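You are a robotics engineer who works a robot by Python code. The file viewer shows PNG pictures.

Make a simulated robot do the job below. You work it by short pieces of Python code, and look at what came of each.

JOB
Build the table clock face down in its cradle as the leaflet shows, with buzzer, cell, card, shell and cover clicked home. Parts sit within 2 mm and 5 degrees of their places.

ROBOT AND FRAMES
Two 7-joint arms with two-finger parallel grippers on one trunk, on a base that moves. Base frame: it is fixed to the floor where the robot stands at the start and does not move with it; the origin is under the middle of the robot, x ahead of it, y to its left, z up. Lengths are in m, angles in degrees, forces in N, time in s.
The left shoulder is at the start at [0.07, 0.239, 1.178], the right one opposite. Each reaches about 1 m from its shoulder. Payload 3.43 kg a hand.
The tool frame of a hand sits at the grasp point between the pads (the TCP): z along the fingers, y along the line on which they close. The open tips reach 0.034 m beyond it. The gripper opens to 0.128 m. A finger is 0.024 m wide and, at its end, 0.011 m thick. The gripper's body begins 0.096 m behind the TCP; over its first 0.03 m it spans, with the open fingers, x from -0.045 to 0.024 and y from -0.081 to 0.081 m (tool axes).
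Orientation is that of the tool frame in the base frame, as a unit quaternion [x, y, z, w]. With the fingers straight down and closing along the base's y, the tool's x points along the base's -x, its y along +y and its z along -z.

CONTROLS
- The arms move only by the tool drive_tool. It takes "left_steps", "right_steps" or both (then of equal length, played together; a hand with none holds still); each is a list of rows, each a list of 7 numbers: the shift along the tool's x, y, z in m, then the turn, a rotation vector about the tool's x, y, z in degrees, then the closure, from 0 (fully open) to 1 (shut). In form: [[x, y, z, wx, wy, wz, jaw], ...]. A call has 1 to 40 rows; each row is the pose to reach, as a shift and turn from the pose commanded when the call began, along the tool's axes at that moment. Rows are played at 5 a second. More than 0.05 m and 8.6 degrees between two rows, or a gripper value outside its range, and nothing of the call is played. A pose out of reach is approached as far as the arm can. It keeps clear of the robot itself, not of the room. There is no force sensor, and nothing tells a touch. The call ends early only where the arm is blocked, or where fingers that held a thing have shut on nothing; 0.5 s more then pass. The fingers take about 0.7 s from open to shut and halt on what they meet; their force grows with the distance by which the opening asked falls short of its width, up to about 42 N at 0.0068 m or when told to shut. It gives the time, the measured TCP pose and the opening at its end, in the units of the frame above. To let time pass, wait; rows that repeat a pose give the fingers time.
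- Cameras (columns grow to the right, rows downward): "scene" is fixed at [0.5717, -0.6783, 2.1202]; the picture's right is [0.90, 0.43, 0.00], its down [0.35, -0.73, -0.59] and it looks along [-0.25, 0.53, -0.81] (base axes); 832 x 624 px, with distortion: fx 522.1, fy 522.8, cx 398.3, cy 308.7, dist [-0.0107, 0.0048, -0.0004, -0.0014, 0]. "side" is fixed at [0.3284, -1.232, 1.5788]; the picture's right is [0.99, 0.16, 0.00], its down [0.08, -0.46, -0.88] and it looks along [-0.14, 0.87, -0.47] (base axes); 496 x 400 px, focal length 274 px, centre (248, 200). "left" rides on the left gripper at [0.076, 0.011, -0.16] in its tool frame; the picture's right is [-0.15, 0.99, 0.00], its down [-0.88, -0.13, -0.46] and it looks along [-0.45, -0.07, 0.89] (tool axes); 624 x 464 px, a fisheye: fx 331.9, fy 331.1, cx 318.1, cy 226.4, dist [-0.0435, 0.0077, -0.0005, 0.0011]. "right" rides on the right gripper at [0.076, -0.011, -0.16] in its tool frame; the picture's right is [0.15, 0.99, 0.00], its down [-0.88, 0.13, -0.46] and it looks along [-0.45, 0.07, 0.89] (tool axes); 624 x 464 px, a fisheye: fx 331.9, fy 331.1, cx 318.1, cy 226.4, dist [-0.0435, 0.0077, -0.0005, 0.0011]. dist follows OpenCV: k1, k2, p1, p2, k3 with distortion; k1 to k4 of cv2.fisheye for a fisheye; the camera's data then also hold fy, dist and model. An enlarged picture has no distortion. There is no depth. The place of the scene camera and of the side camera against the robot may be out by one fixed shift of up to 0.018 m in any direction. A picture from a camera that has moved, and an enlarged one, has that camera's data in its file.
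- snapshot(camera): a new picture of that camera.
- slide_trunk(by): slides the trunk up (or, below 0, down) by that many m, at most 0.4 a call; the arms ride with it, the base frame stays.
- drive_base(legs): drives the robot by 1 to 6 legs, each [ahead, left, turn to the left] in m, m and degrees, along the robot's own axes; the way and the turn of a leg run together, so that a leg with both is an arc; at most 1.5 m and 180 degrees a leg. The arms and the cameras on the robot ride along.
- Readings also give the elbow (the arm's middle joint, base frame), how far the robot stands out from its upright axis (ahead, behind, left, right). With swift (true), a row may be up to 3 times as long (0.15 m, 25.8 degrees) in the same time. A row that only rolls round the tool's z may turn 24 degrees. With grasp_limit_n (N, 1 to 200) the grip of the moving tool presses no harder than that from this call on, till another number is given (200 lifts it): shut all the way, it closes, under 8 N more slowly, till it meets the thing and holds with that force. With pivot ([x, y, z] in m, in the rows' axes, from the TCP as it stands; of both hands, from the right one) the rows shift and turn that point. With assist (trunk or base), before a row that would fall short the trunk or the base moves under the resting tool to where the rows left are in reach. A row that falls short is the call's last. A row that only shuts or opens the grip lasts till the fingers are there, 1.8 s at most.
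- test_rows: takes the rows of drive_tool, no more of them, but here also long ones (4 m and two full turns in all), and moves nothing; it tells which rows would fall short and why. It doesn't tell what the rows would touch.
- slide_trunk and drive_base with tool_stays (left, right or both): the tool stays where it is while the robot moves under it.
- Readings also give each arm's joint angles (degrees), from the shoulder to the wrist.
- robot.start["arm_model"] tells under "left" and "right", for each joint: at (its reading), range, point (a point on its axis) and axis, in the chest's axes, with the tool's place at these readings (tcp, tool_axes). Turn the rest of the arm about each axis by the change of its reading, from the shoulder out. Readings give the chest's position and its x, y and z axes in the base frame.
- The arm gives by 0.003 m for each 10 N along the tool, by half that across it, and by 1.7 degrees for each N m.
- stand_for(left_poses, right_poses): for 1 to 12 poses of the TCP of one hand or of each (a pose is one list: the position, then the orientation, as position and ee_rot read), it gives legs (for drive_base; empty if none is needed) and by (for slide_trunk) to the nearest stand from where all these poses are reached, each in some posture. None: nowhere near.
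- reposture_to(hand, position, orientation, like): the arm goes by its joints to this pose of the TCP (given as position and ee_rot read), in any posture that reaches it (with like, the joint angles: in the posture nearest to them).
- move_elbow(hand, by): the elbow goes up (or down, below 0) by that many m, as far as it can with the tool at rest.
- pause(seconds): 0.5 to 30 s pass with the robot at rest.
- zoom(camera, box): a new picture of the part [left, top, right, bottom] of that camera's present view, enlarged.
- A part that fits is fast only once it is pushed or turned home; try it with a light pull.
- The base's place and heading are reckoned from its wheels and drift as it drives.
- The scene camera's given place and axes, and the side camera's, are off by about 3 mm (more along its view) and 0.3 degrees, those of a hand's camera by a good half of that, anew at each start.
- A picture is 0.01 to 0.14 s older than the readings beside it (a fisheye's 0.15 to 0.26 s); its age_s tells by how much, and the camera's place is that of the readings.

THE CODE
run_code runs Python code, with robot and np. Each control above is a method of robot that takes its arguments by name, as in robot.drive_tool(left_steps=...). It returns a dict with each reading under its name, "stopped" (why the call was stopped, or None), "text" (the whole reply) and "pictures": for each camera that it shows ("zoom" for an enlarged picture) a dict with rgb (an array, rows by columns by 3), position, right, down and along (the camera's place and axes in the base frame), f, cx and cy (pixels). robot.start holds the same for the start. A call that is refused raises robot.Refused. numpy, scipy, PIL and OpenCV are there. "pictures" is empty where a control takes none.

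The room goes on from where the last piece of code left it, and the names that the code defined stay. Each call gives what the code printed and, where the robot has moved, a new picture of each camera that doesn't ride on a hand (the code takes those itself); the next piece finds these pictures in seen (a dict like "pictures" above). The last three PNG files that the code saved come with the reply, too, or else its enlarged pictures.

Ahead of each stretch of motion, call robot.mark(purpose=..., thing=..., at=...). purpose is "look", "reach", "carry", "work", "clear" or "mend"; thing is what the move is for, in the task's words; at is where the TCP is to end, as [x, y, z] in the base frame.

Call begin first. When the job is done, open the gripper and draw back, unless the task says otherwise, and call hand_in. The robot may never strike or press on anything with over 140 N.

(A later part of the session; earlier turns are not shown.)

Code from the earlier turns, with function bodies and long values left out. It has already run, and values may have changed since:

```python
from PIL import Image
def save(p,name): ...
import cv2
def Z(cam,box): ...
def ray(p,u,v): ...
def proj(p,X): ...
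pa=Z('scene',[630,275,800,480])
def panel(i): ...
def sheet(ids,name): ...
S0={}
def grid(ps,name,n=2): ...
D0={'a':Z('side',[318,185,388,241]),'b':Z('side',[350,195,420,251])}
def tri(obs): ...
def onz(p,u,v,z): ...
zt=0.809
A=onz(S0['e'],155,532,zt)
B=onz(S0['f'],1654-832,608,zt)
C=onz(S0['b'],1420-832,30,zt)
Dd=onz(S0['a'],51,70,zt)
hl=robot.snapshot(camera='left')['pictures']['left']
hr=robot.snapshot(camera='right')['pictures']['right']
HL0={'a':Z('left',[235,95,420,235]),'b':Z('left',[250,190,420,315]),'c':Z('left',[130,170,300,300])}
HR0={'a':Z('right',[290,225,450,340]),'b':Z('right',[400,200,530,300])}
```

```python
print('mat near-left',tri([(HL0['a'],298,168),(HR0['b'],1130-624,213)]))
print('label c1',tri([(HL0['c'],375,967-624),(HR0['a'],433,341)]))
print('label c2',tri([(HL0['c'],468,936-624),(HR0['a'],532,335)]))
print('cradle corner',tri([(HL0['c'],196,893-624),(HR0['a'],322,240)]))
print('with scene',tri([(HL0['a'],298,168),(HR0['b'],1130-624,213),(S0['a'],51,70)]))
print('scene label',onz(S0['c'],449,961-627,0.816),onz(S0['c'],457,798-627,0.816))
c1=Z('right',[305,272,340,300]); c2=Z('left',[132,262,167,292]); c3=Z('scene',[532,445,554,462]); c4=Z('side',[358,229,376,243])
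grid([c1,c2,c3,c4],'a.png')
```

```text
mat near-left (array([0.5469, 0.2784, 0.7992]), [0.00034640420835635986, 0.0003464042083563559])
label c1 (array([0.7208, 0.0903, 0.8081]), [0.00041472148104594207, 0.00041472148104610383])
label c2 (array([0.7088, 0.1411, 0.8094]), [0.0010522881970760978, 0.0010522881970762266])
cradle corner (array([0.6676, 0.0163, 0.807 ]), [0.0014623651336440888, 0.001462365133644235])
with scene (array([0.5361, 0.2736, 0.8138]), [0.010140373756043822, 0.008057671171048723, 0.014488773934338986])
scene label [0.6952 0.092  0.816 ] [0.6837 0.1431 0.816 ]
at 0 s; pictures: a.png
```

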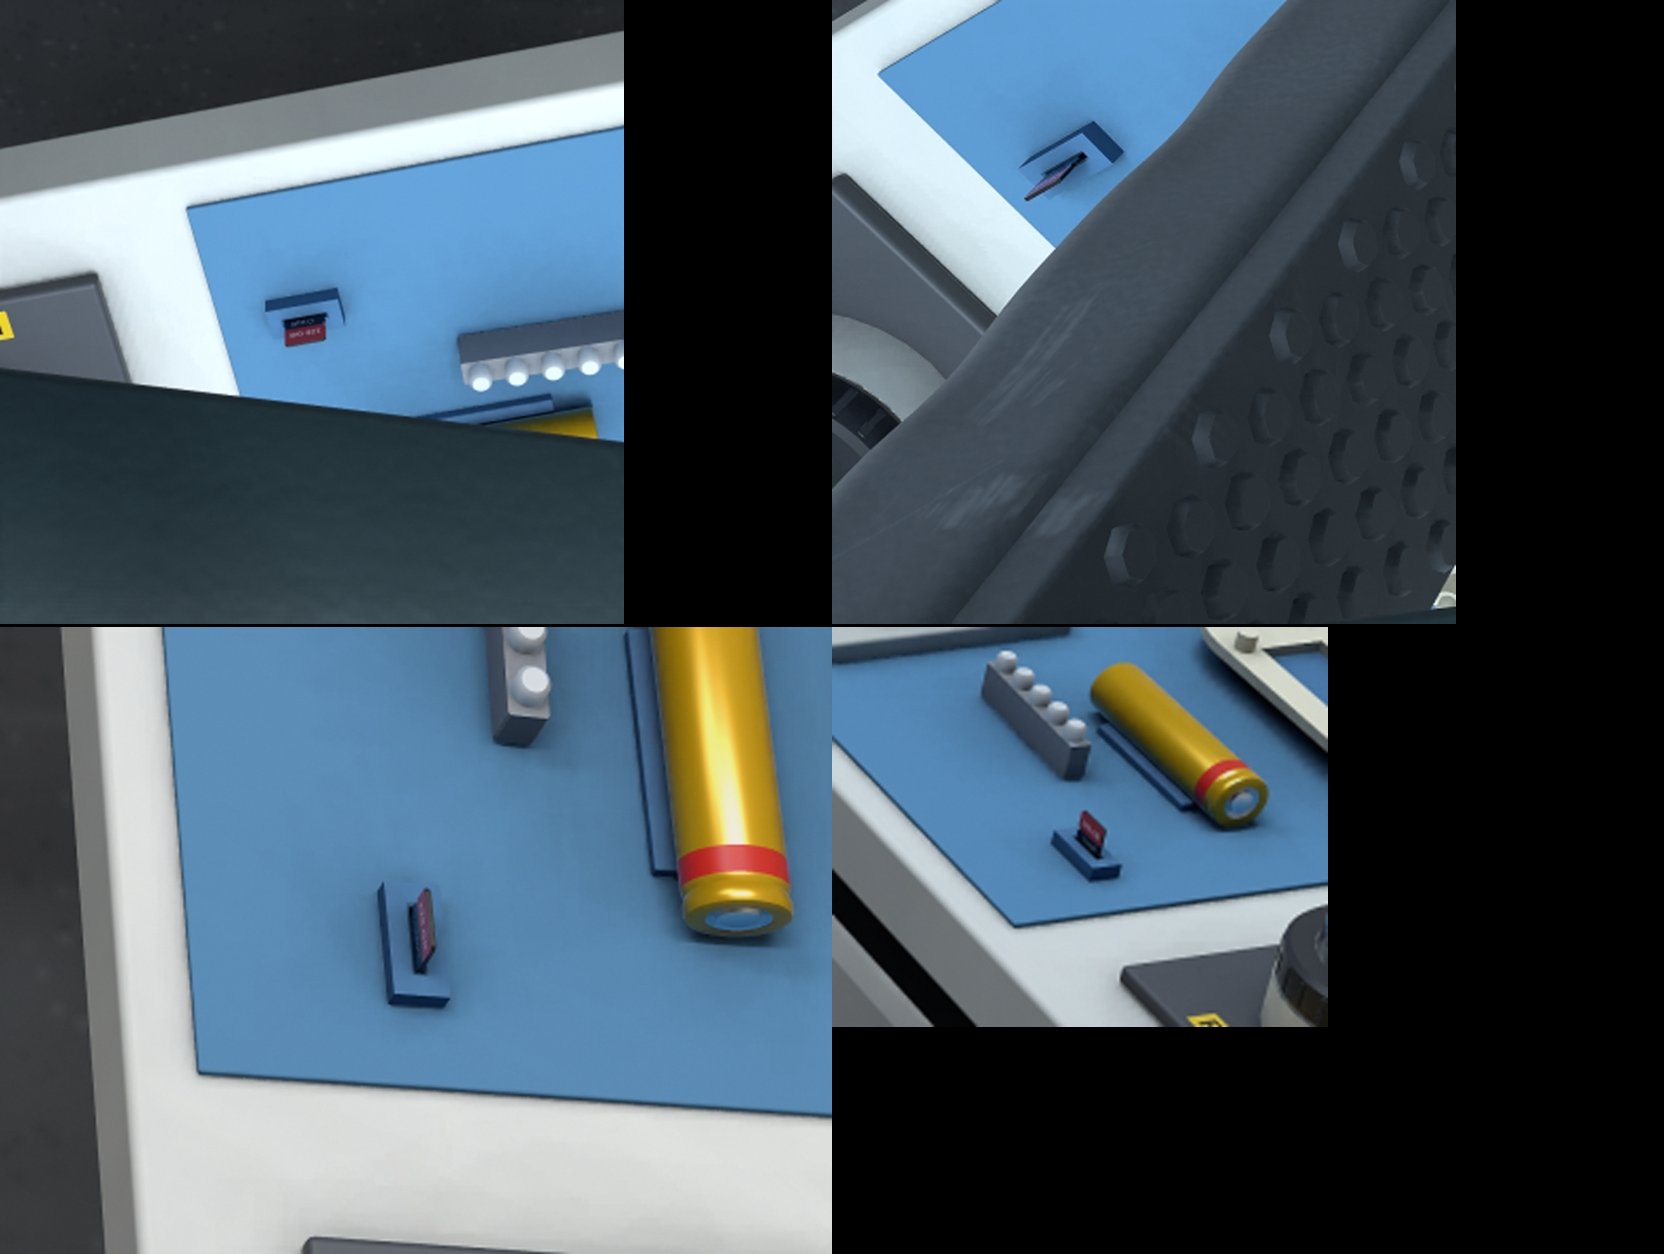

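```python
from scipy.spatial.transform import Rotation as Rot
from scipy.optimize import least_squares
def adj(p,c):
    q=dict(p);Rm=Rot.from_rotvec(c[3:6]).as_matrix()
    q['position']=p['position']+c[:3]
    for k in('right','down','along'): q[k]=Rm@p[k]
    return q
OB=[ # name, list of (cam id, pic, u, v)
('matNL',[(2,HL0['a'],298,168),(3,HR0['b'],1130-624,213),(0,S0['a'],51,70)]),
('matNR',[(3,c1,187,208),(2,c2,879-832,73),(0,c3,198,1072-627),(1,c4,1016-832,925-627)]),
('matFR',[(0,S0['f'],1654-832,608),(1,D0['b'],980-496,282)]),
('matFL',[(0,S0['b'],1420-832,30),(1,D0['a'],352,78),(2,HL0['b'],1199-624,388)]),
('lab1',[(2,HL0['c'],375,967-624),(3,HR0['a'],433,341),(0,S0['c'],449,961-627)]),
('lab2',[(2,HL0['c'],468,936-624),(3,HR0['a'],532,335),(0,S0['c'],457,798-627)]),
('plus',[(0,S0['b'],1281-832,307),(1,D0['a'],363,134),(2,HL0['b'],934-624,402)]),
('buz',[(0,S0['b'],1170-832,323),(2,HL0['b'],884-624,357),(1,D0['a'],331,141)]),
('sens',[(0,S0['d'],1249-832,833-627),(2,HL0['b'],749.5-624,466),(1,D0['b'],693-496,122)]),
('btnR',[(0,c3,535,684-627),(1,c4,1076.5-832,723-627),(3,c1,481,383)]),
]
X0=np.array([tri([(p,u,v) for _,p,u,v in o])[0] for _,o in OB])
def res(x):
    sh=x[:3];cs=x[3:27].reshape(4,6);X=x[27:].reshape(-1,3);r=[sh/0.012]
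    for i in range(4):
        s=1 if i<2 else .55
        r+= [cs[i,:3]/(0.003*s),cs[i,3:]/np.radians(.3*s)]
    for (n,o),P in zip(OB,X):
        for i,p,u,v in o:
            c=cs[i].copy()
            if i<2:c[:3]+=sh
            q=adj(p,c);dist=np.linalg.norm(P-q['position'])
            r.append((proj(q,P)-[u,v])/q['f']*dist/0.0004)
    r.append((X[:4,2]-X[:4,2].mean())/0.0002);r.append([(X[4,2]-X[5,2])/0.0002])
    return np.concatenate(r)
s=least_squares(res,np.r_[np.zeros(27),X0.ravel()],x_scale=0.001)
print(s.cost,s.x[:3],s.x[3:27].reshape(4,6));XB=dict(zip([n for n,_ in OB],s.x[27:].reshape(-1,3)));print(XB)
CS=s.x[3:27].reshape(4,6).copy();CS[:2,:3]+=s.x[:3]
th=np.arctan2(*(XB['matFR']-XB['matNR']+XB['matFL']-XB['matNL'])[1::-1]);print(np.degrees(th))
def ortho(ps,org,th,z,xr,yr,res=0.0003,gridstep=0.01):
    # picture: up = +X(table ahead), left = +Y
    ex=np.array([np.cos(th),np.sin(th),0]);ey=np.array([-np.sin(th),np.cos(th),0])
    xs=np.arange(xr[1],xr[0],-res);ys=np.arange(yr[1],yr[0],-res)
    P=np.array([org[0],org[1],z])+xs[:,None,None]*ex+ys[None,:,None]*ey
    out=np.zeros(P.shape,np.float32);wt=np.zeros(P.shape[:2],np.float32)
    for p in ps:
        uv=(proj(p,P)+PIXOFF).astype(np.float32);h,w=p['rgb'].shape[:2]
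        m=((uv[...,0]>1)&(uv[...,0]<w-2)&(uv[...,1]>1)&(uv[...,1]<h-2)).astype(np.float32)*p['f']**4/1e12
        out+=cv2.remap(p['rgb'].astype(np.float32),uv[...,0],uv[...,1],cv2.INTER_CUBIC)*m[...,None];wt+=m
    o=np.clip(out/np.maximum(wt,1e-9)[...,None],0,255).astype(np.uint8)
    if gridstep:
        o2=o.copy()
        for x in np.arange(np.ceil(xr[0]/gridstep),xr[1]/gridstep)*gridstep:
            r=int(round((xr[1]-x)/res));cv2.line(o2,(0,r),(o.shape[1],r),(255,255,0),1)
        for y in np.arange(np.ceil(yr[0]/gridstep),yr[1]/gridstep)*gridstep:
            c=int(round((yr[1]-y)/res));cv2.line(o2,(c,0),(c,o.shape[0]),(255,255,0),1)
        o=cv2.addWeighted(o,.75,o2,.25,0)
        for x in np.arange(np.ceil(xr[0]/gridstep),xr[1]/gridstep)*gridstep:
            cv2.putText(o,'%d'%round(x*1000),(2,int(round((xr[1]-x)/res))+4),0,.38,(255,0,0),1)
        for y in np.arange(np.ceil(yr[0]/gridstep),yr[1]/gridstep)*gridstep:
            cv2.putText(o,'%d'%round(y*1000),(int(round((yr[1]-y)/res))-10,12),0,.38,(255,0,0),1)
    return o
PIXOFF=0.0
o=ortho([adj(p,CS[0]) for p in S0.values()],XB['matNR'],th,XB['matNR'][2]+0.008,(-0.02,0.31),(-0.01,0.44),gridstep=0.02)
Image.fromarray(o).save('a.png')
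```

```text
17.193895672124366 [ 0.0091  0.005  -0.0047] [[ 0.0019 -0.0009  0.0013 -0.004  -0.007  -0.0042]
 [-0.0014  0.0012 -0.0016 -0.0005 -0.0003 -0.0013]
 [-0.0005 -0.0003 -0.0008 -0.0002  0.0021 -0.0007]
 [ 0.0003  0.0002  0.0009 -0.0008 -0.0003  0.0025]]
{'matNL': array([0.5455, 0.2777, 0.8013]), 'matNR': array([ 0.6983, -0.1166,  0.8013]), 'matFR': array([ 0.9767, -0.0087,  0.8013]), 'matFL': array([0.8245, 0.3857, 0.8013]), 'lab1': array([0.7184, 0.0905, 0.8105]), 'lab2': array([0.7071, 0.1412, 0.8105]), 'plus': array([0.8052, 0.261 , 0.8122]), 'buz': array([0.7764, 0.2414, 0.8133]), 'sens': array([0.8302, 0.1685, 0.812 ]), 'btnR': array([ 0.7291, -0.0335,  0.8198])}
21.175733659216288
at 0 s; pictures: a.png
```

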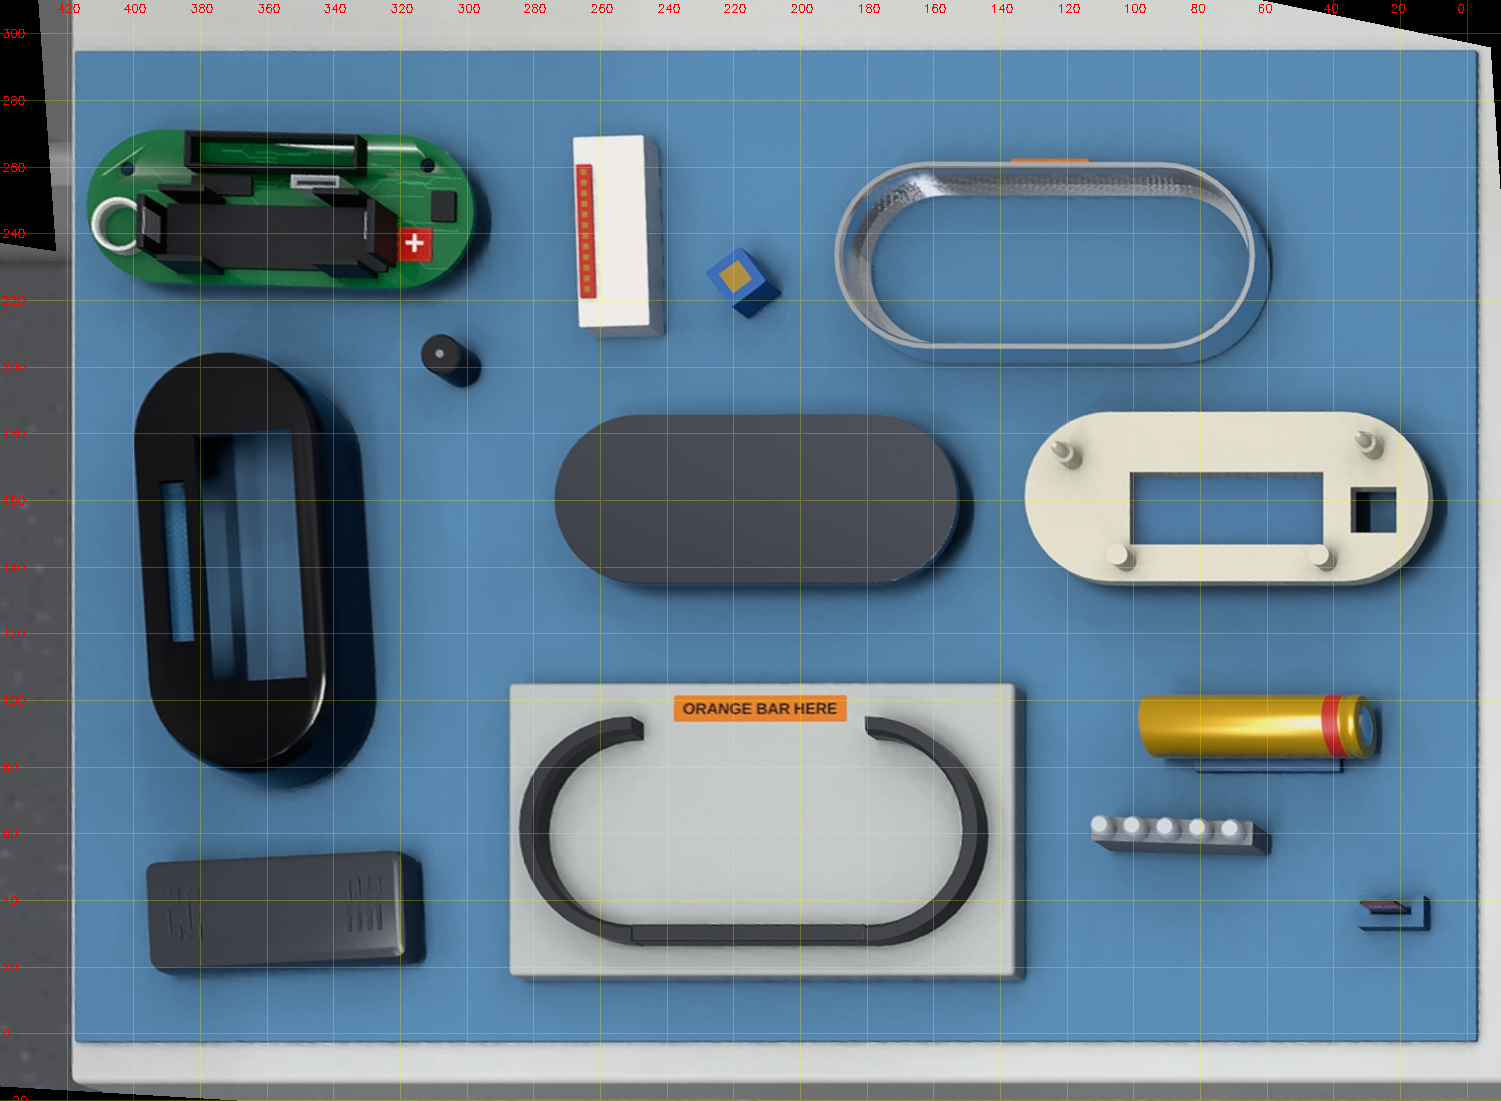

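```python
import pickle,time
def snap(cam): return robot.snapshot(camera=cam)['pictures'][cam]
def rawproj(p,X):
    X=np.asarray(X,float)-p['position'];x,y,z=X@p['right'],X@p['down'],X@p['along']
    if p.get('model')=='fisheye':
        r=np.hypot(x,y);t=np.arctan2(r,z);k=p['dist'];td=t*(1+k[0]*t**2+k[1]*t**4+k[2]*t**6+k[3]*t**8)
        return np.array([p['cx']+p['f']*td*x/r,p['cy']+p['fy']*td*y/r])
    return np.array([p['cx']+p['f']*x/z,p['cy']+p.get('fy',p['f'])*y/z])
def zat(cam,X,mag=6,s=None):
    s=s or snap(cam);h,w=s['rgb'].shape[:2];u,v=rawproj(s,X)
    hw=w/mag/2;hh=hw if cam in('left','right') else h/mag/2
    u=np.clip(u,hw,w-hw);v=np.clip(v,hh,h-hh)
    return Z(cam,[u-hw,v-hh,u+hw,v+hh])
O0=XB['matNR'].copy();th0=th
RT0=Rot.from_euler('z',th0).as_matrix()
def T0(x,y,z): return O0+RT0@np.array([x,y,z])/1000
PART=dict(ring=(233,126),lens=(160,213),frame=(161,72),display=(240,255),sensor=(226,218),board=(247,356),buzzer=(203,306),buttons=(59,85),cell=(91,62),card=(37,22),shell=(138,365),cover=(36,357),cradle=(60,212))
t0=time.time()
E0={}
for cam in('scene','side','left','right'):
    s=snap(cam);E0[cam]={}
    for n,(x,y) in PART.items():
        if cam=='right' and n not in('card','buttons','cradle','cover'):continue
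        off=-CS[0,:3]*2 if cam=='scene' else (-CS[1,:3] if cam=='side' else 0)
        E0[cam][n]=zat(cam,T0(x,y,8)+off,6,s)
print(time.time()-t0,[E0[c]['card']['f'] for c in E0])
d1=Z('scene',[520,455,750,560]);d2=Z('side',[360,220,480,280])
grid([d1,d2],'a.png')
grid([E0['left'][k] for k in('board','shell','cover','display')],'b.png')
```

```text
109.87560057640076 [3110.2, 1640.2, 1286.1, 1867.3]
at 0 s; pictures: a.png, b.png
```

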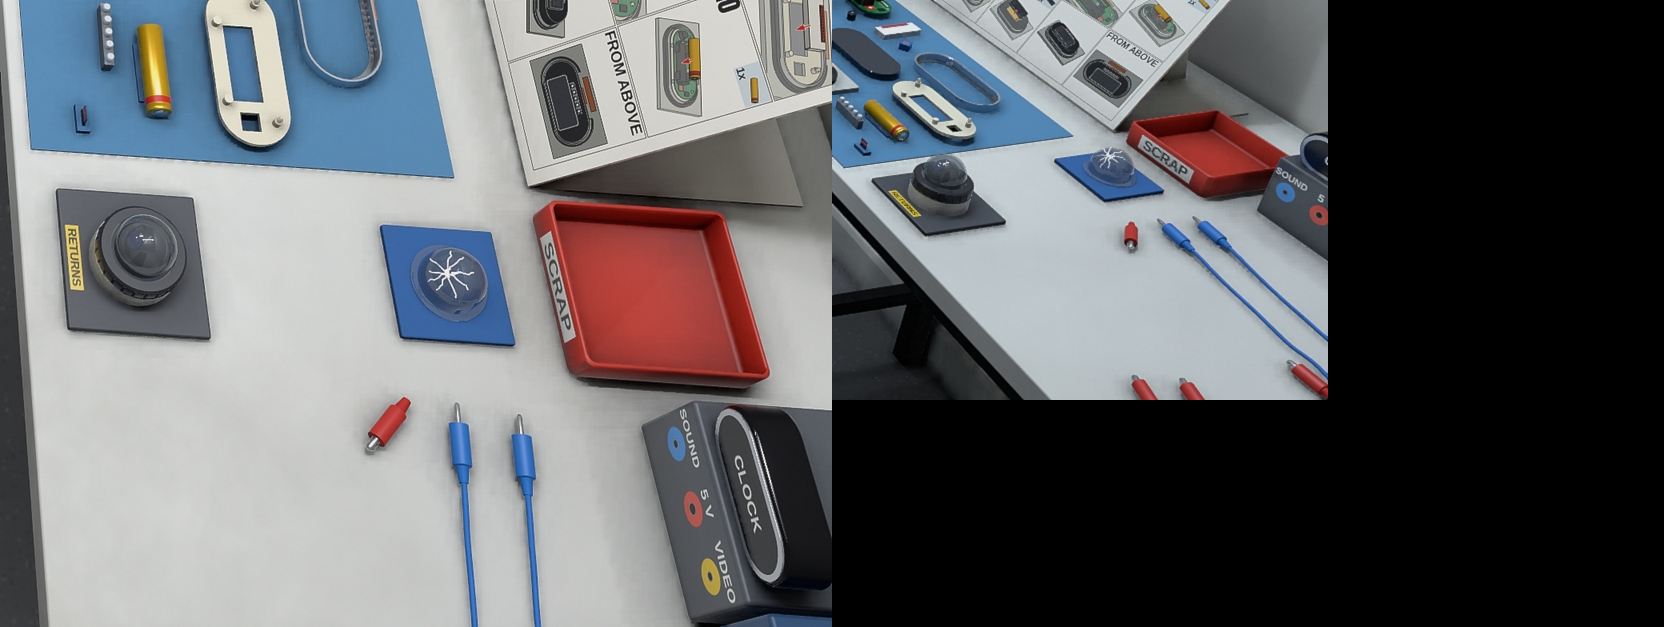

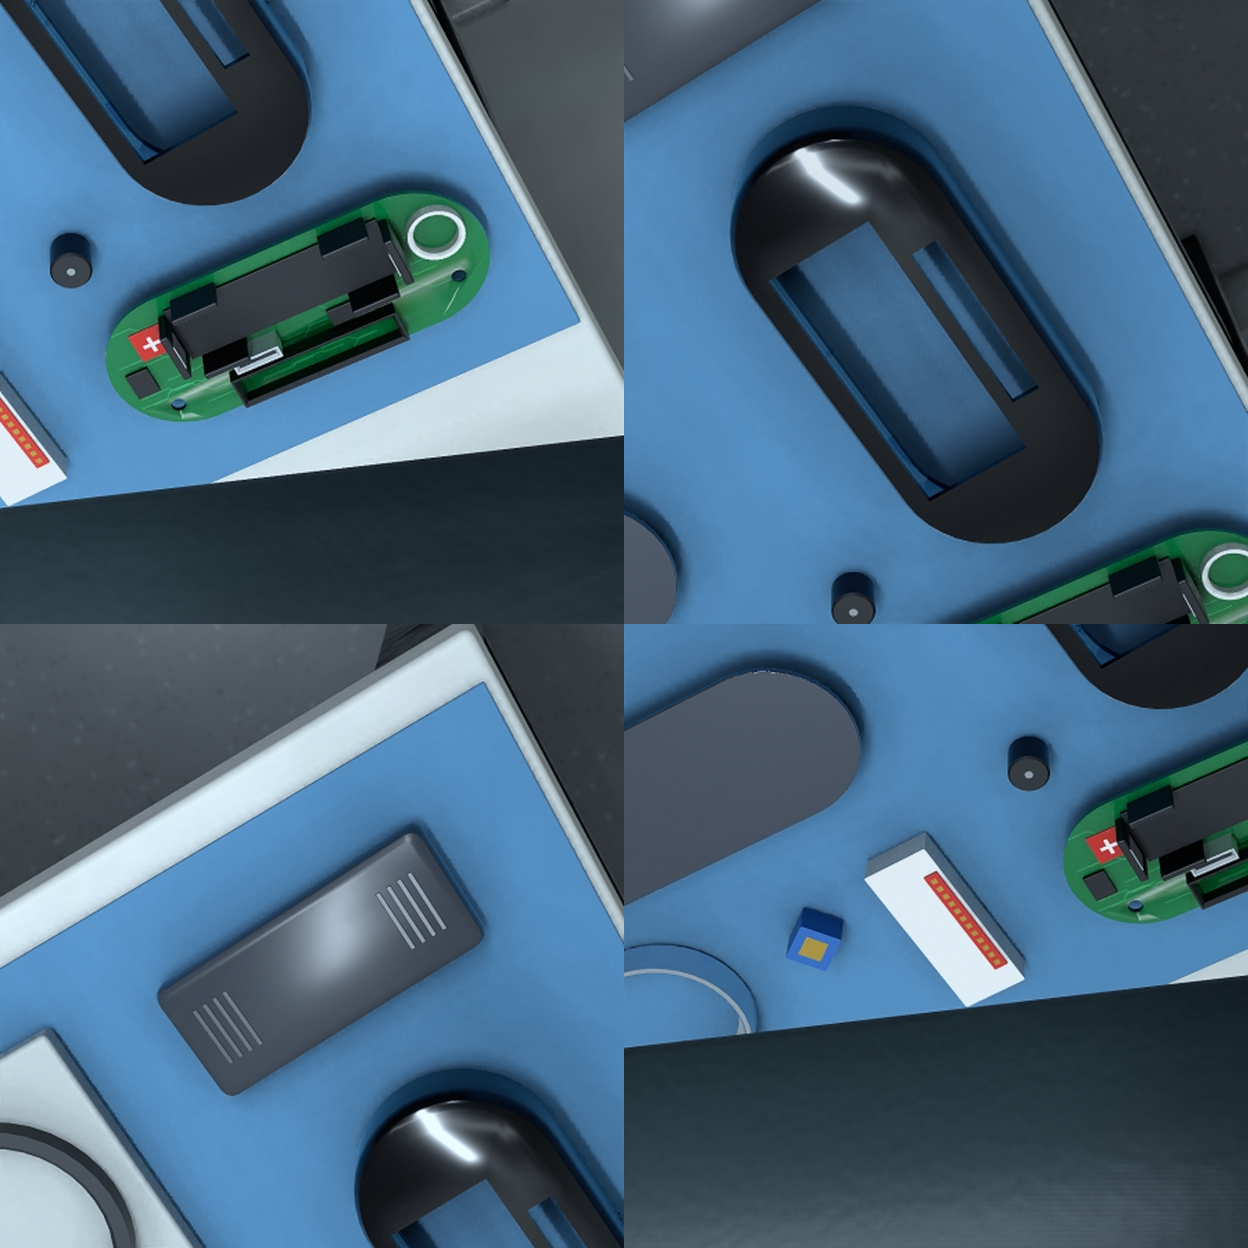

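```python
def toT0(P): return RT0.T@(P-O0)*1000
a1,a2=adj(d1,CS[0]),adj(d2,CS[1])
print('dome',toT0(tri([(a1,150,240),(a2,944-832,172)])[0]))
print('leaf BR',toT0(tri([(a1,528,186),(a2,1117-832,130)])[0]))
d3=Z('side',[370,140,490,240])
ss=robot.start['pictures']
print('leaf TR',toT0(tri([(adj(pa,CS[0]),687,494),(adj(ss['side'],CS[1]),474,181)])[0]),'TL',toT0(tri([(adj(pa,CS[0]),503,24),(adj(ss['side'],CS[1]),408,153)])[0]))
print('leg foot',toT0(onz(adj(ss['scene'],CS[0]),490,439,0)))
AM=robot.start['arm_model']
def fk(hand,q):
    m=AM[hand];Rm=np.eye(3);t=np.zeros(3);pts=[]
    for i in range(7):
        p=np.array(m['point'][i]);a=np.array(m['axis'][i]);a=a/np.linalg.norm(a)
        pts.append(Rm@p+t)
        Ri=Rot.from_rotvec(a*np.radians(q[i]-m['at'][i])).as_matrix()
        t=t+Rm@(p-Ri@p);Rm=Rm@Ri
    return Rm@np.array(m['tcp'])+t,Rm@np.array(m['tool_axes']).T,np.array(pts)
def ik(hand,P,Rm,q0):
    lo,hi=np.array(AM[hand]['range']).T
    def f(q):
        p,r,_=fk(hand,q);return np.r_[(p-P)*1000,np.degrees(Rot.from_matrix(r.T@Rm).as_rotvec())*5,(q-q0)*0.01]
    s=least_squares(f,np.clip(q0,lo+1,hi-1),bounds=(lo,hi));return s.x,np.linalg.norm(s.fun[:6])
def Rdown(yaw): return Rot.from_euler('z',yaw,degrees=True).as_matrix()@np.diag([-1.,1,-1])
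def Robs(az,pitch):
    z=np.array([np.cos(np.radians(az))*np.cos(np.radians(pitch)),np.sin(np.radians(az))*np.cos(np.radians(pitch)),-np.sin(np.radians(pitch))])
    x=np.array([0,0,1.])-z*z[2];x/=np.linalg.norm(x);return np.c_[x,np.cross(z,x),z]
for bx,by in[(-0.44,0.08),(-0.42,0.13)]:
    print(bx,by);ch=np.array([bx,by,1.178-0.8013])
    for n,(x,y) in PART.items():
        q,e=ik('left',np.array([x/1e3,y/1e3,0.04])-ch,Rdown(0 if n in('display','shell') else -90),np.array(AM['left']['at']))
        print(n,q.round(0),round(e,2),(fk('left',q)[2][3]+ch).round(2))
    for P,az,pi in[((0.0,-0.09,0.13),80,12),((-0.06,0.0,0.08),60,10)]:
        q,e=ik('right',np.array(P)-ch,Robs(az,pi),np.array(AM['right']['at']));print('obs',q.round(0),e,(fk('right',q)[2][[3,5]]+ch).round(2))
```

```text
dome [ 67.4078 -69.8198  34.4949]
leaf BR [348.1711  -6.1086   6.4051]
leaf TR [494.9693  -5.126  268.5916] TL [495.301  412.5236 265.6915]
leg foot [  30.9505  381.9996 -801.3009]
-0.44 0.08
ring [ 77.  15. -83.  76.  77. -90. -30.] 0.0 [0.04 0.4  0.28]
lens [ 74.  31. -82.  98.  76. -92. -24.] 0.0 [-0.    0.51  0.27]
frame [ 75.  13. -85.  88.  76. -91. -16.] 0.0 [0.04 0.39 0.28]
display [ 72.  28. -76.  81.  74. -93.  51.] 0.0 [0.   0.49 0.27]
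sensor [ 75.  26. -82.  83.  77. -90. -34.] 0.0 [0.01 0.48 0.28]
board [ 75.  38. -80.  80.  78. -89. -49.] 0.0 [-0.03  0.55  0.29]
buzzer [ 74.  37. -80.  91.  77. -90. -38.] 0.0 [-0.03  0.55  0.28]
buttons [ 73.  18. -85. 109.  75. -94.  -0.] 0.0 [0.03 0.42 0.26]
cell [ 74.  15. -85. 101.  75. -93.  -5.] 0.0 [0.03 0.39 0.26]
card [ 73.  10. -87. 106.  74. -95.   5.] 0.0 [0.04 0.36 0.26]
shell [ 67.  48. -73. 105.  75. -93.  54.] 0.0 [-0.09  0.62  0.27]
cover [ 68.  56. -80. 124.  75. -90. -23.] 0.0 [-0.12  0.65  0.28]
cradle [ 71.  35. -83. 118.  75. -94.  -9.] 0.0 [-0.02  0.54  0.26]
obs [ 32.  71. -57. 125. -36.  29. -86.] 0.0044829094400120105 [[-0.27 -0.56  0.25]
 [-0.04 -0.32  0.18]]
obs [ 36.  63. -88. 141. -45. -22. -93.] 0.006929220636872783 [[-0.24 -0.53  0.19]
 [-0.18 -0.2   0.12]]
-0.42 0.13
ring [ 77.  11. -84.  76.  77. -90. -25.] 0.0 [0.06 0.42 0.28]
lens [ 74.  26. -83. 100.  76. -92. -17.] 0.0 [0.03 0.53 0.27]
frame [ 76.   8. -85.  87.  76. -92. -12.] 0.0 [0.06 0.4  0.27]
display [ 72.  25. -77.  84.  74. -94.  57.] 0.0 [0.03 0.52 0.26]
sensor [ 75.  22. -83.  86.  77. -91. -28.] 0.0 [0.04 0.5  0.28]
board [ 74.  35. -80.  85.  78. -90. -41.] 0.0 [0.   0.59 0.29]
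buzzer [ 74.  34. -81.  95.  77. -91. -30.] 0.0 [0.01 0.58 0.28]
buttons [ 73.  12. -87. 107.  74. -95.   4.] 0.0 [0.05 0.42 0.26]
cell [ 74.   8. -86.  99.  75. -94.  -0.] 0.0 [0.06 0.4  0.26]
card [ 73.   3. -88. 103.  74. -95.   9.] 0.0 [0.06 0.36 0.26]
shell [ 66.  44. -74. 109.  74. -95.  62.] 0.0 [-0.05  0.65  0.26]
cover [ 68.  50. -81. 128.  74. -92. -14.] 0.0 [-0.07  0.68  0.27]
cradle [ 71.  29. -84. 118.  74. -95.  -2.] 0.0 [0.02 0.55 0.26]
obs [  40.   80.  -70.  124.  -17.   33. -107.] 0.005668309801884391 [[-0.28 -0.53  0.3 ]
 [-0.04 -0.32  0.18]]
obs [ 21.  71. -75. 142. -65. -14. -75.] 0.00488729134223803 [[-0.28 -0.5   0.22]
 [-0.18 -0.2   0.12]]
at 0 s; pictures: 088_zoom.png
```

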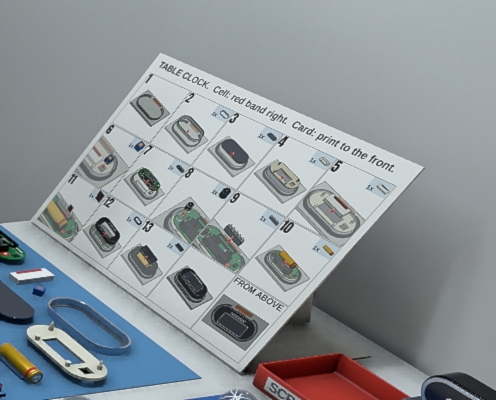

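```python
Bp=T0(-440,100,0)[:2];t=th0-np.radians(0.1)
M=np.array([[np.sin(t),-(1-np.cos(t))],[1-np.cos(t),np.sin(t)]])/t
al=np.linalg.solve(M,Bp);print(Bp,al)
endL=np.r_[Bp,0]+RT0@np.array([0.5602,0.2673,1.0915])
robot.mark(purpose='reach',thing='table clock parts and cradle',at=endL.tolist())
r=robot.drive_base(legs=[[float(al[0]),float(al[1]),float(np.degrees(t))]])
print(r['text']);last=r
```

```text
[ 0.2519 -0.1823] [ 0.2155 -0.2266]
time: 2.6
left_position: [0.6783, 0.2783, 1.0906]
left_ee_rot: [-0.19, 0.982, 0.0, -0.002]
left_gripper_width: 0.1282
left_joint angles: [88.1, 45.3, -62.5, 107.5, 97.0, -115.2, 63.6]
left_elbow: [0.428, 0.453, 1.1827]
right_position: [0.6982, -0.148, 1.1496]
right_ee_rot: [-0.19, 0.982, 0.0, -0.001]
right_gripper_width: 0.1279
right_joint angles: [95.3, 30.7, -57.4, 125.4, -64.0, 115.1, -78.1]
right_elbow: [0.8345, -0.4136, 1.2283]
trunk travel left (down, up): [-0.659, 0.281]
robot x, y, heading: [0.2582, -0.1768, 21.6]
stands out: [0.617, 0.299, 0.607, 0.516]
chest position: [0.261, -0.1768, 1.1778]
chest axes: [[0.9283, 0.3718, -0.0046], [-0.3718, 0.9283, -0.0001], [0.0042, 0.0019, 1.0]]
at 3 s; pictures: scene, side
```

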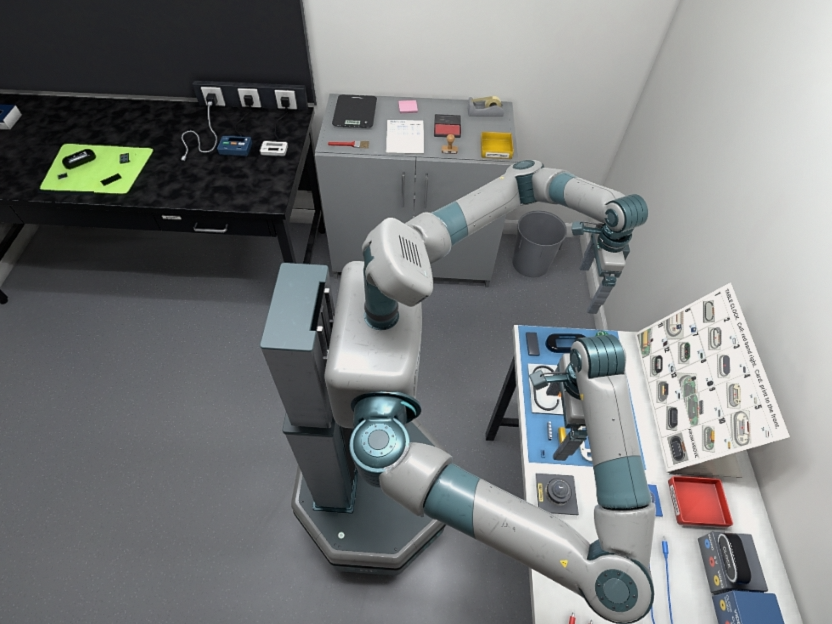

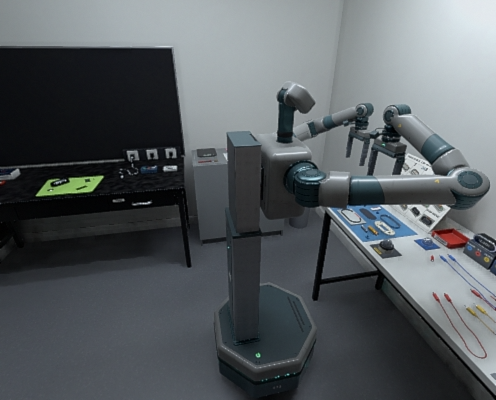

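```python
V={}   # views: name -> dict(cam, tiles, snap, read)
def inview(s,X):
    u,v=rawproj(s,X);return 20<u<604 and 5<v<330
def view(name,cam,pts,mag=6):
    r=robot.snapshot(camera=cam);s=r['pictures'][cam]
    v=V.setdefault(name,dict(cam=cam,tiles={},snap=s,read={k:x for k,x in r.items() if k!='pictures'},last={k:x for k,x in last.items() if k!='pictures'}))
    for k,X in pts.items():
        if cam in('left','right') and not inview(s,X): continue
        v['tiles'][k]=zat(cam,X,mag,s)
    return v
for cam,nm in(('scene','S0'),('side','D0'),('left','L0'),('right','R0')):
    V[nm]=dict(cam=cam,tiles=E0[cam],snap={'left':hl,'right':hr}.get(cam) or robot.start['pictures'][cam],last=robot.start)
V['S0']['tiles'].update({'m'+k:p for k,p in S0.items()})
pts={n:T0(x,y,8) for n,(x,y) in PART.items()}
view('L1','left',pts);view('R1','right',pts)
print(V['L1']['read'],list(V['L1']['tiles']),list(V['R1']['tiles']))
grid([V['L1']['snap'],V['R1']['snap']],'a.png')
```

```text
{'stopped': None, 'text': 'taken', 'taken': ''} ['ring', 'lens', 'frame', 'display', 'sensor', 'board', 'buzzer', 'buttons', 'cell', 'card', 'shell', 'cover', 'cradle'] ['ring', 'lens', 'frame', 'display', 'sensor', 'board', 'buzzer', 'buttons', 'cell', 'card', 'shell', 'cover', 'cradle']
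at 3 s; pictures: a.png
```

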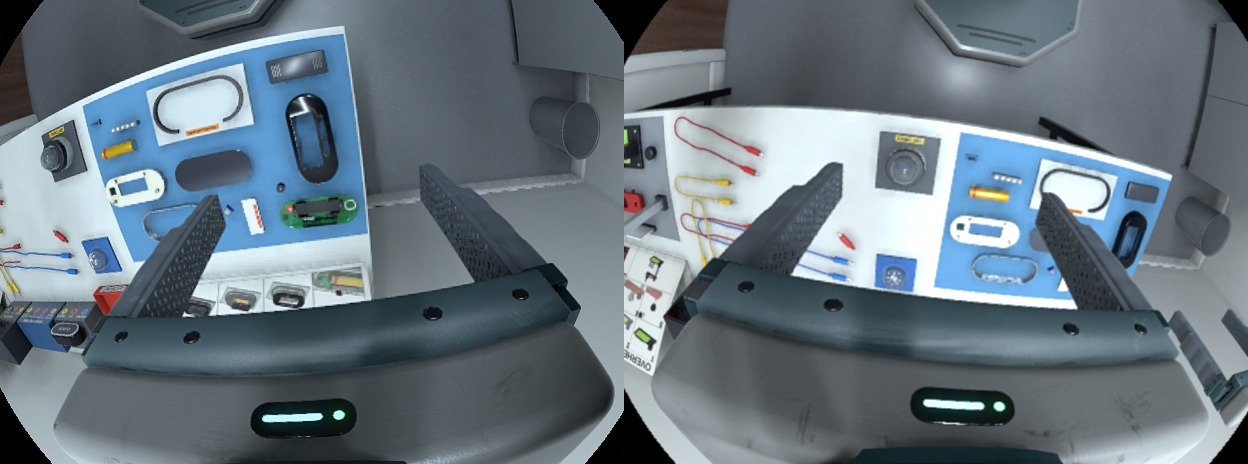

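```python
from scipy.spatial.transform import Slerp
from scipy.ndimage import gaussian_filter1d
OW=O0.copy();RW=RT0.copy()     # table frame in the (reckoned) base frame; table units: mm
def TB(p): return OW+RW@np.asarray(p,float)/1000
def BT(P): return RW.T@(np.asarray(P)-OW)*1000
def meas(hand,r=None):
    r=r or last
    return np.array(r[hand+'_position']),Rot.from_quat(r[hand+'_ee_rot']).as_matrix()
CMD={h:list(meas(h))+[0.0] for h in('left','right')}
def jaw(w): return float(np.clip(1-w/128.,0,1))
def mkpath(hand,wps,Rend=None,j=None,n=None,vmax=0.04,wmax=7.5,rnd=0.012,rspan=(0,1),jspan=(0,1),nmin=2):
    P0,R0,j0=CMD[hand];Rend=R0 if Rend is None else Rend;j=j0 if j is None else j
    W=np.array([P0]+list(wps));d=np.r_[0,np.cumsum(np.linalg.norm(np.diff(W,axis=0),axis=1)+1e-9)]
    s=np.linspace(0,d[-1],801);Pp=np.stack([np.interp(s,d,W[:,k]) for k in range(3)],1)
    if len(W)>2:
        sg=rnd/d[-1]*800;ext=np.r_[2*Pp[0]-Pp[:0:-1],Pp,2*Pp[-1]-Pp[-2::-1]]
        Pp=gaussian_filter1d(ext,sg,axis=0,truncate=3)[800:1601]
    rv=Rot.from_matrix(R0.T@Rend).as_rotvec()
    def build(n):
        t=np.arange(n+1)/n;v=np.minimum(1,np.minimum(np.arange(n)+.7,np.arange(n)[::-1]+.5)/min(3,n/2));u=np.r_[0,np.cumsum(v)]/v.sum()
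        Pq=np.stack([np.interp(u*800,np.arange(801),Pp[:,k]) for k in range(3)],1)
        ur=np.clip((u-rspan[0])/(rspan[1]-rspan[0]),0,1);uj=np.clip((t-jspan[0])/(jspan[1]-jspan[0]),0,1)
        return np.c_[(Pq-P0)@R0,np.degrees(rv)*ur[:,None],j0+(j-j0)*uj]
    if n is None:
        for n in range(nmin,41):
            rows=build(n);dd=np.diff(rows,axis=0)
            if np.linalg.norm(dd[:,:3],axis=1).max()<=vmax and np.linalg.norm(dd[:,3:6],axis=1).max()<=wmax:break
    return build(n)[1:]
LOG=[]
def play(rows,**kw):
    global last
    r=robot.drive_tool(**{h+'_steps':np.asarray(x).tolist() for h,x in rows.items()},**kw);last=r
    for h,x in rows.items():
        x=np.asarray(x)[-1];P0,R0,_=CMD[h];CMD[h]=[P0+R0@x[:3],R0@Rot.from_rotvec(np.radians(x[3:6])).as_matrix(),x[6]]
    if r['stopped']: print('STOPPED',r['stopped'],r['text'])
    LOG.append(({k:v for k,v in r.items() if k!='pictures'},{h:[np.copy(a) for a in c] for h,c in CMD.items()}))
    return r
TIP=34.
def RL(yaw,rx=0,ry=0): return RW@Rot.from_rotvec(np.radians([rx,ry,0])).as_matrix()@Rdown(yaw)
def tcp_of(tip,Rm): return TB(tip)-Rm[:,2]*TIP/1000
Rl=RL(-90);Pl=tcp_of([232,126,70],Rl)
Rr=RW@Robs(90,12);Pr=TB([75,-110,100])
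rr=mkpath('right',[TB([50,-110,200]),Pr],Rr,rspan=(0,.85),rnd=0.03);n=len(rr)
rl=mkpath('left',[TB([200,230,170]),Pl],Rl,jaw(80),n=n,rnd=0.04)
print(n);print(robot.test_rows(left_steps=rl.tolist(),right_steps=rr.tolist())['text'])
for i in range(0,n,2): print(BT(CMD['left'][0]+CMD['left'][1]@rl[i,:3]).round(0),BT(CMD['right'][0]+CMD['right'][1]@rr[i,:3]).round(0))
```

```text
21
every row is in reach
[126. 372. 287.] [-10. -31. 345.]
[136. 353. 271.] [ -2. -41. 327.]
[149. 327. 250.] [  8. -55. 301.]
[163. 301. 229.] [ 19. -69. 275.]
[176. 275. 207.] [ 29. -83. 250.]
[189. 249. 186.] [ 40. -96. 224.]
[201. 221. 166.] [  49. -105.  196.]
[211. 192. 147.] [  58. -109.  168.]
[221. 163. 128.] [  66. -110.  138.]
[229. 136. 110.] [  72. -110.  110.]
[232. 126. 104.] [  75. -110.  100.]
at 3 s; pictures: scene, side
```

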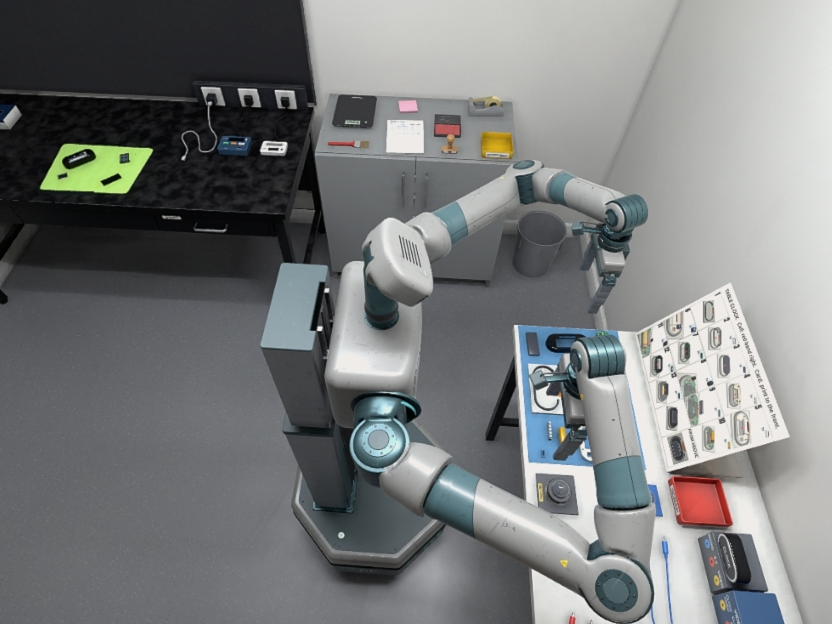

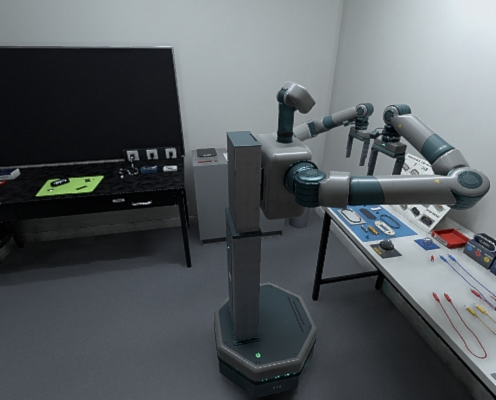

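```python
def midR(hand,Rend,f): 
    R0=CMD[hand][1];return R0@Rot.from_rotvec(Rot.from_matrix(R0.T@Rend).as_rotvec()*f).as_matrix()
def state(h='left'):
    P,Rm=meas(h);Pc,Rc,j=CMD[h]
    e=np.degrees(Rot.from_matrix(RW.T@Rm@Rc.T@RW).as_rotvec())
    print(h,'t',last['time'],'tip',BT(P+Rm[:,2]*TIP/1e3).round(2),'cmd',BT(Pc+Rc[:,2]*TIP/1e3).round(2),'rot err',e.round(2),'w',last[h+'_gripper_width'],'chest z',last['chest position'][2])
rr=mkpath('right',[TB([50,-105,200])],midR('right',Rr,.65));rl=mkpath('left',[TB([195,240,150])],midR('left',Rl,.55),jaw(100),n=len(rr))
robot.mark(purpose='reach',thing='bezel ring',at=Pl.tolist())
play(dict(left=rl,right=rr));state();state('right');print(BT(last['right_elbow']),BT(last['left_elbow']),last['right_joint angles'])
view('L2','left',pts);view('R2','right',pts)
grid([V['L2']['snap'],V['R2']['snap']],'a.png')
```

```text
left t 6.6 tip [193.96 240.56 117.2 ] cmd [194.95 240.04 116.  ] rot err [-0.13 -0.19  0.12] w 0.0989 chest z 1.1782
right t 6.6 tip [ 38.67 -79.76 178.36] cmd [ 41.09 -79.06 179.91] rot err [0.05 0.2  0.21] w 0.1279 chest z 1.1782
[-147.7733 -502.9842  296.7991] [ 21.1536 531.8711 360.7991] [64.6, 62.6, -62.3, 111.3, -50.4, 74.2, -85.5]
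at 7 s; pictures: scene, side, a.png
```

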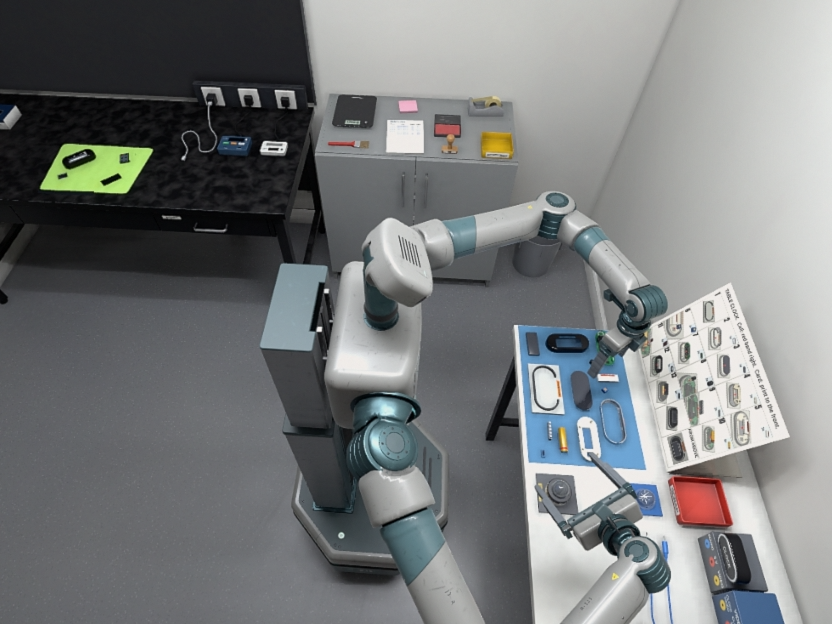

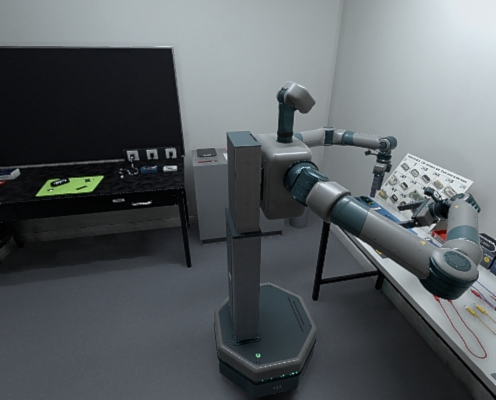

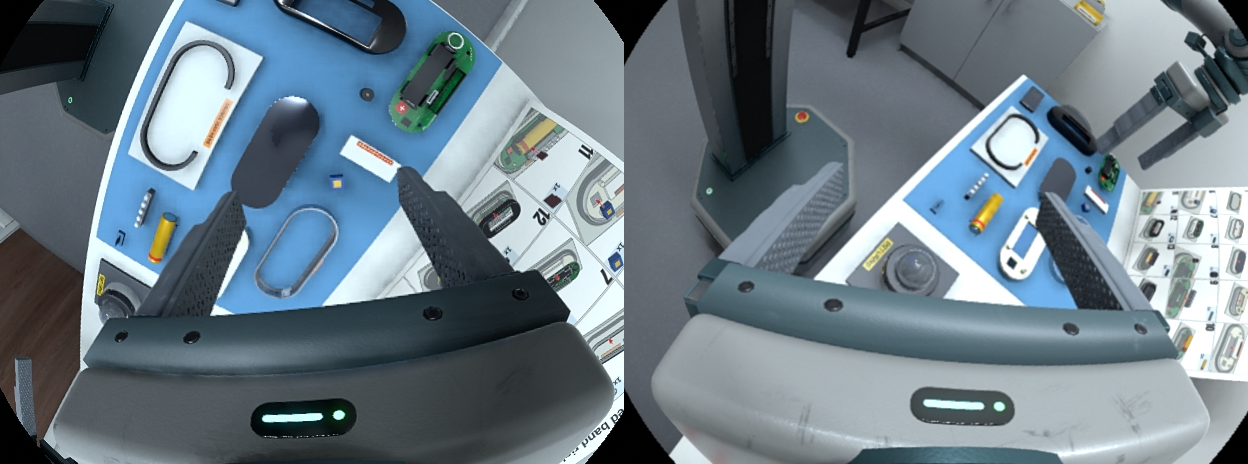

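```python
Pl=tcp_of([232,126,50],Rl)
rr=mkpath('right',[Pr],Rr);rl=mkpath('left',[Pl],Rl,jaw(66),n=len(rr))
play(dict(left=rl,right=rr));state();state('right');print(BT(last['right_elbow']),BT(last['left_elbow']),last['right_joint angles'])
view('L3','left',{k:pts[k] for k in('ring','lens','frame','sensor','cell','buttons','card','cradle')},4);view('R3','right',pts)
grid([V['L3']['snap'],V['R3']['snap']],'a.png')
grid([V['L3']['tiles']['ring'],V['R3']['tiles']['ring'],V['R3']['tiles']['cradle'],V['R3']['tiles']['lens'],V['R3']['tiles']['board'],V['R3']['tiles']['card']],'b.png',3)
```

```text
left t 8.9 tip [231.62 126.42  52.9 ] cmd [232. 126.  50.] rot err [ 0.22 -0.12 -0.15] w 0.0659 chest z 1.178
right t 8.9 tip [ 72.55 -77.09  92.44] cmd [ 75.   -76.74  92.93] rot err [ 0.02 -0.04 -0.02] w 0.1279 chest z 1.178
[-210.3812 -512.6189  229.3991] [ 52.2639 419.227  335.0991] [40.8, 65.2, -61.3, 104.0, -28.8, 52.0, -96.0]
at 9 s; pictures: scene, side, a.png, b.png
```

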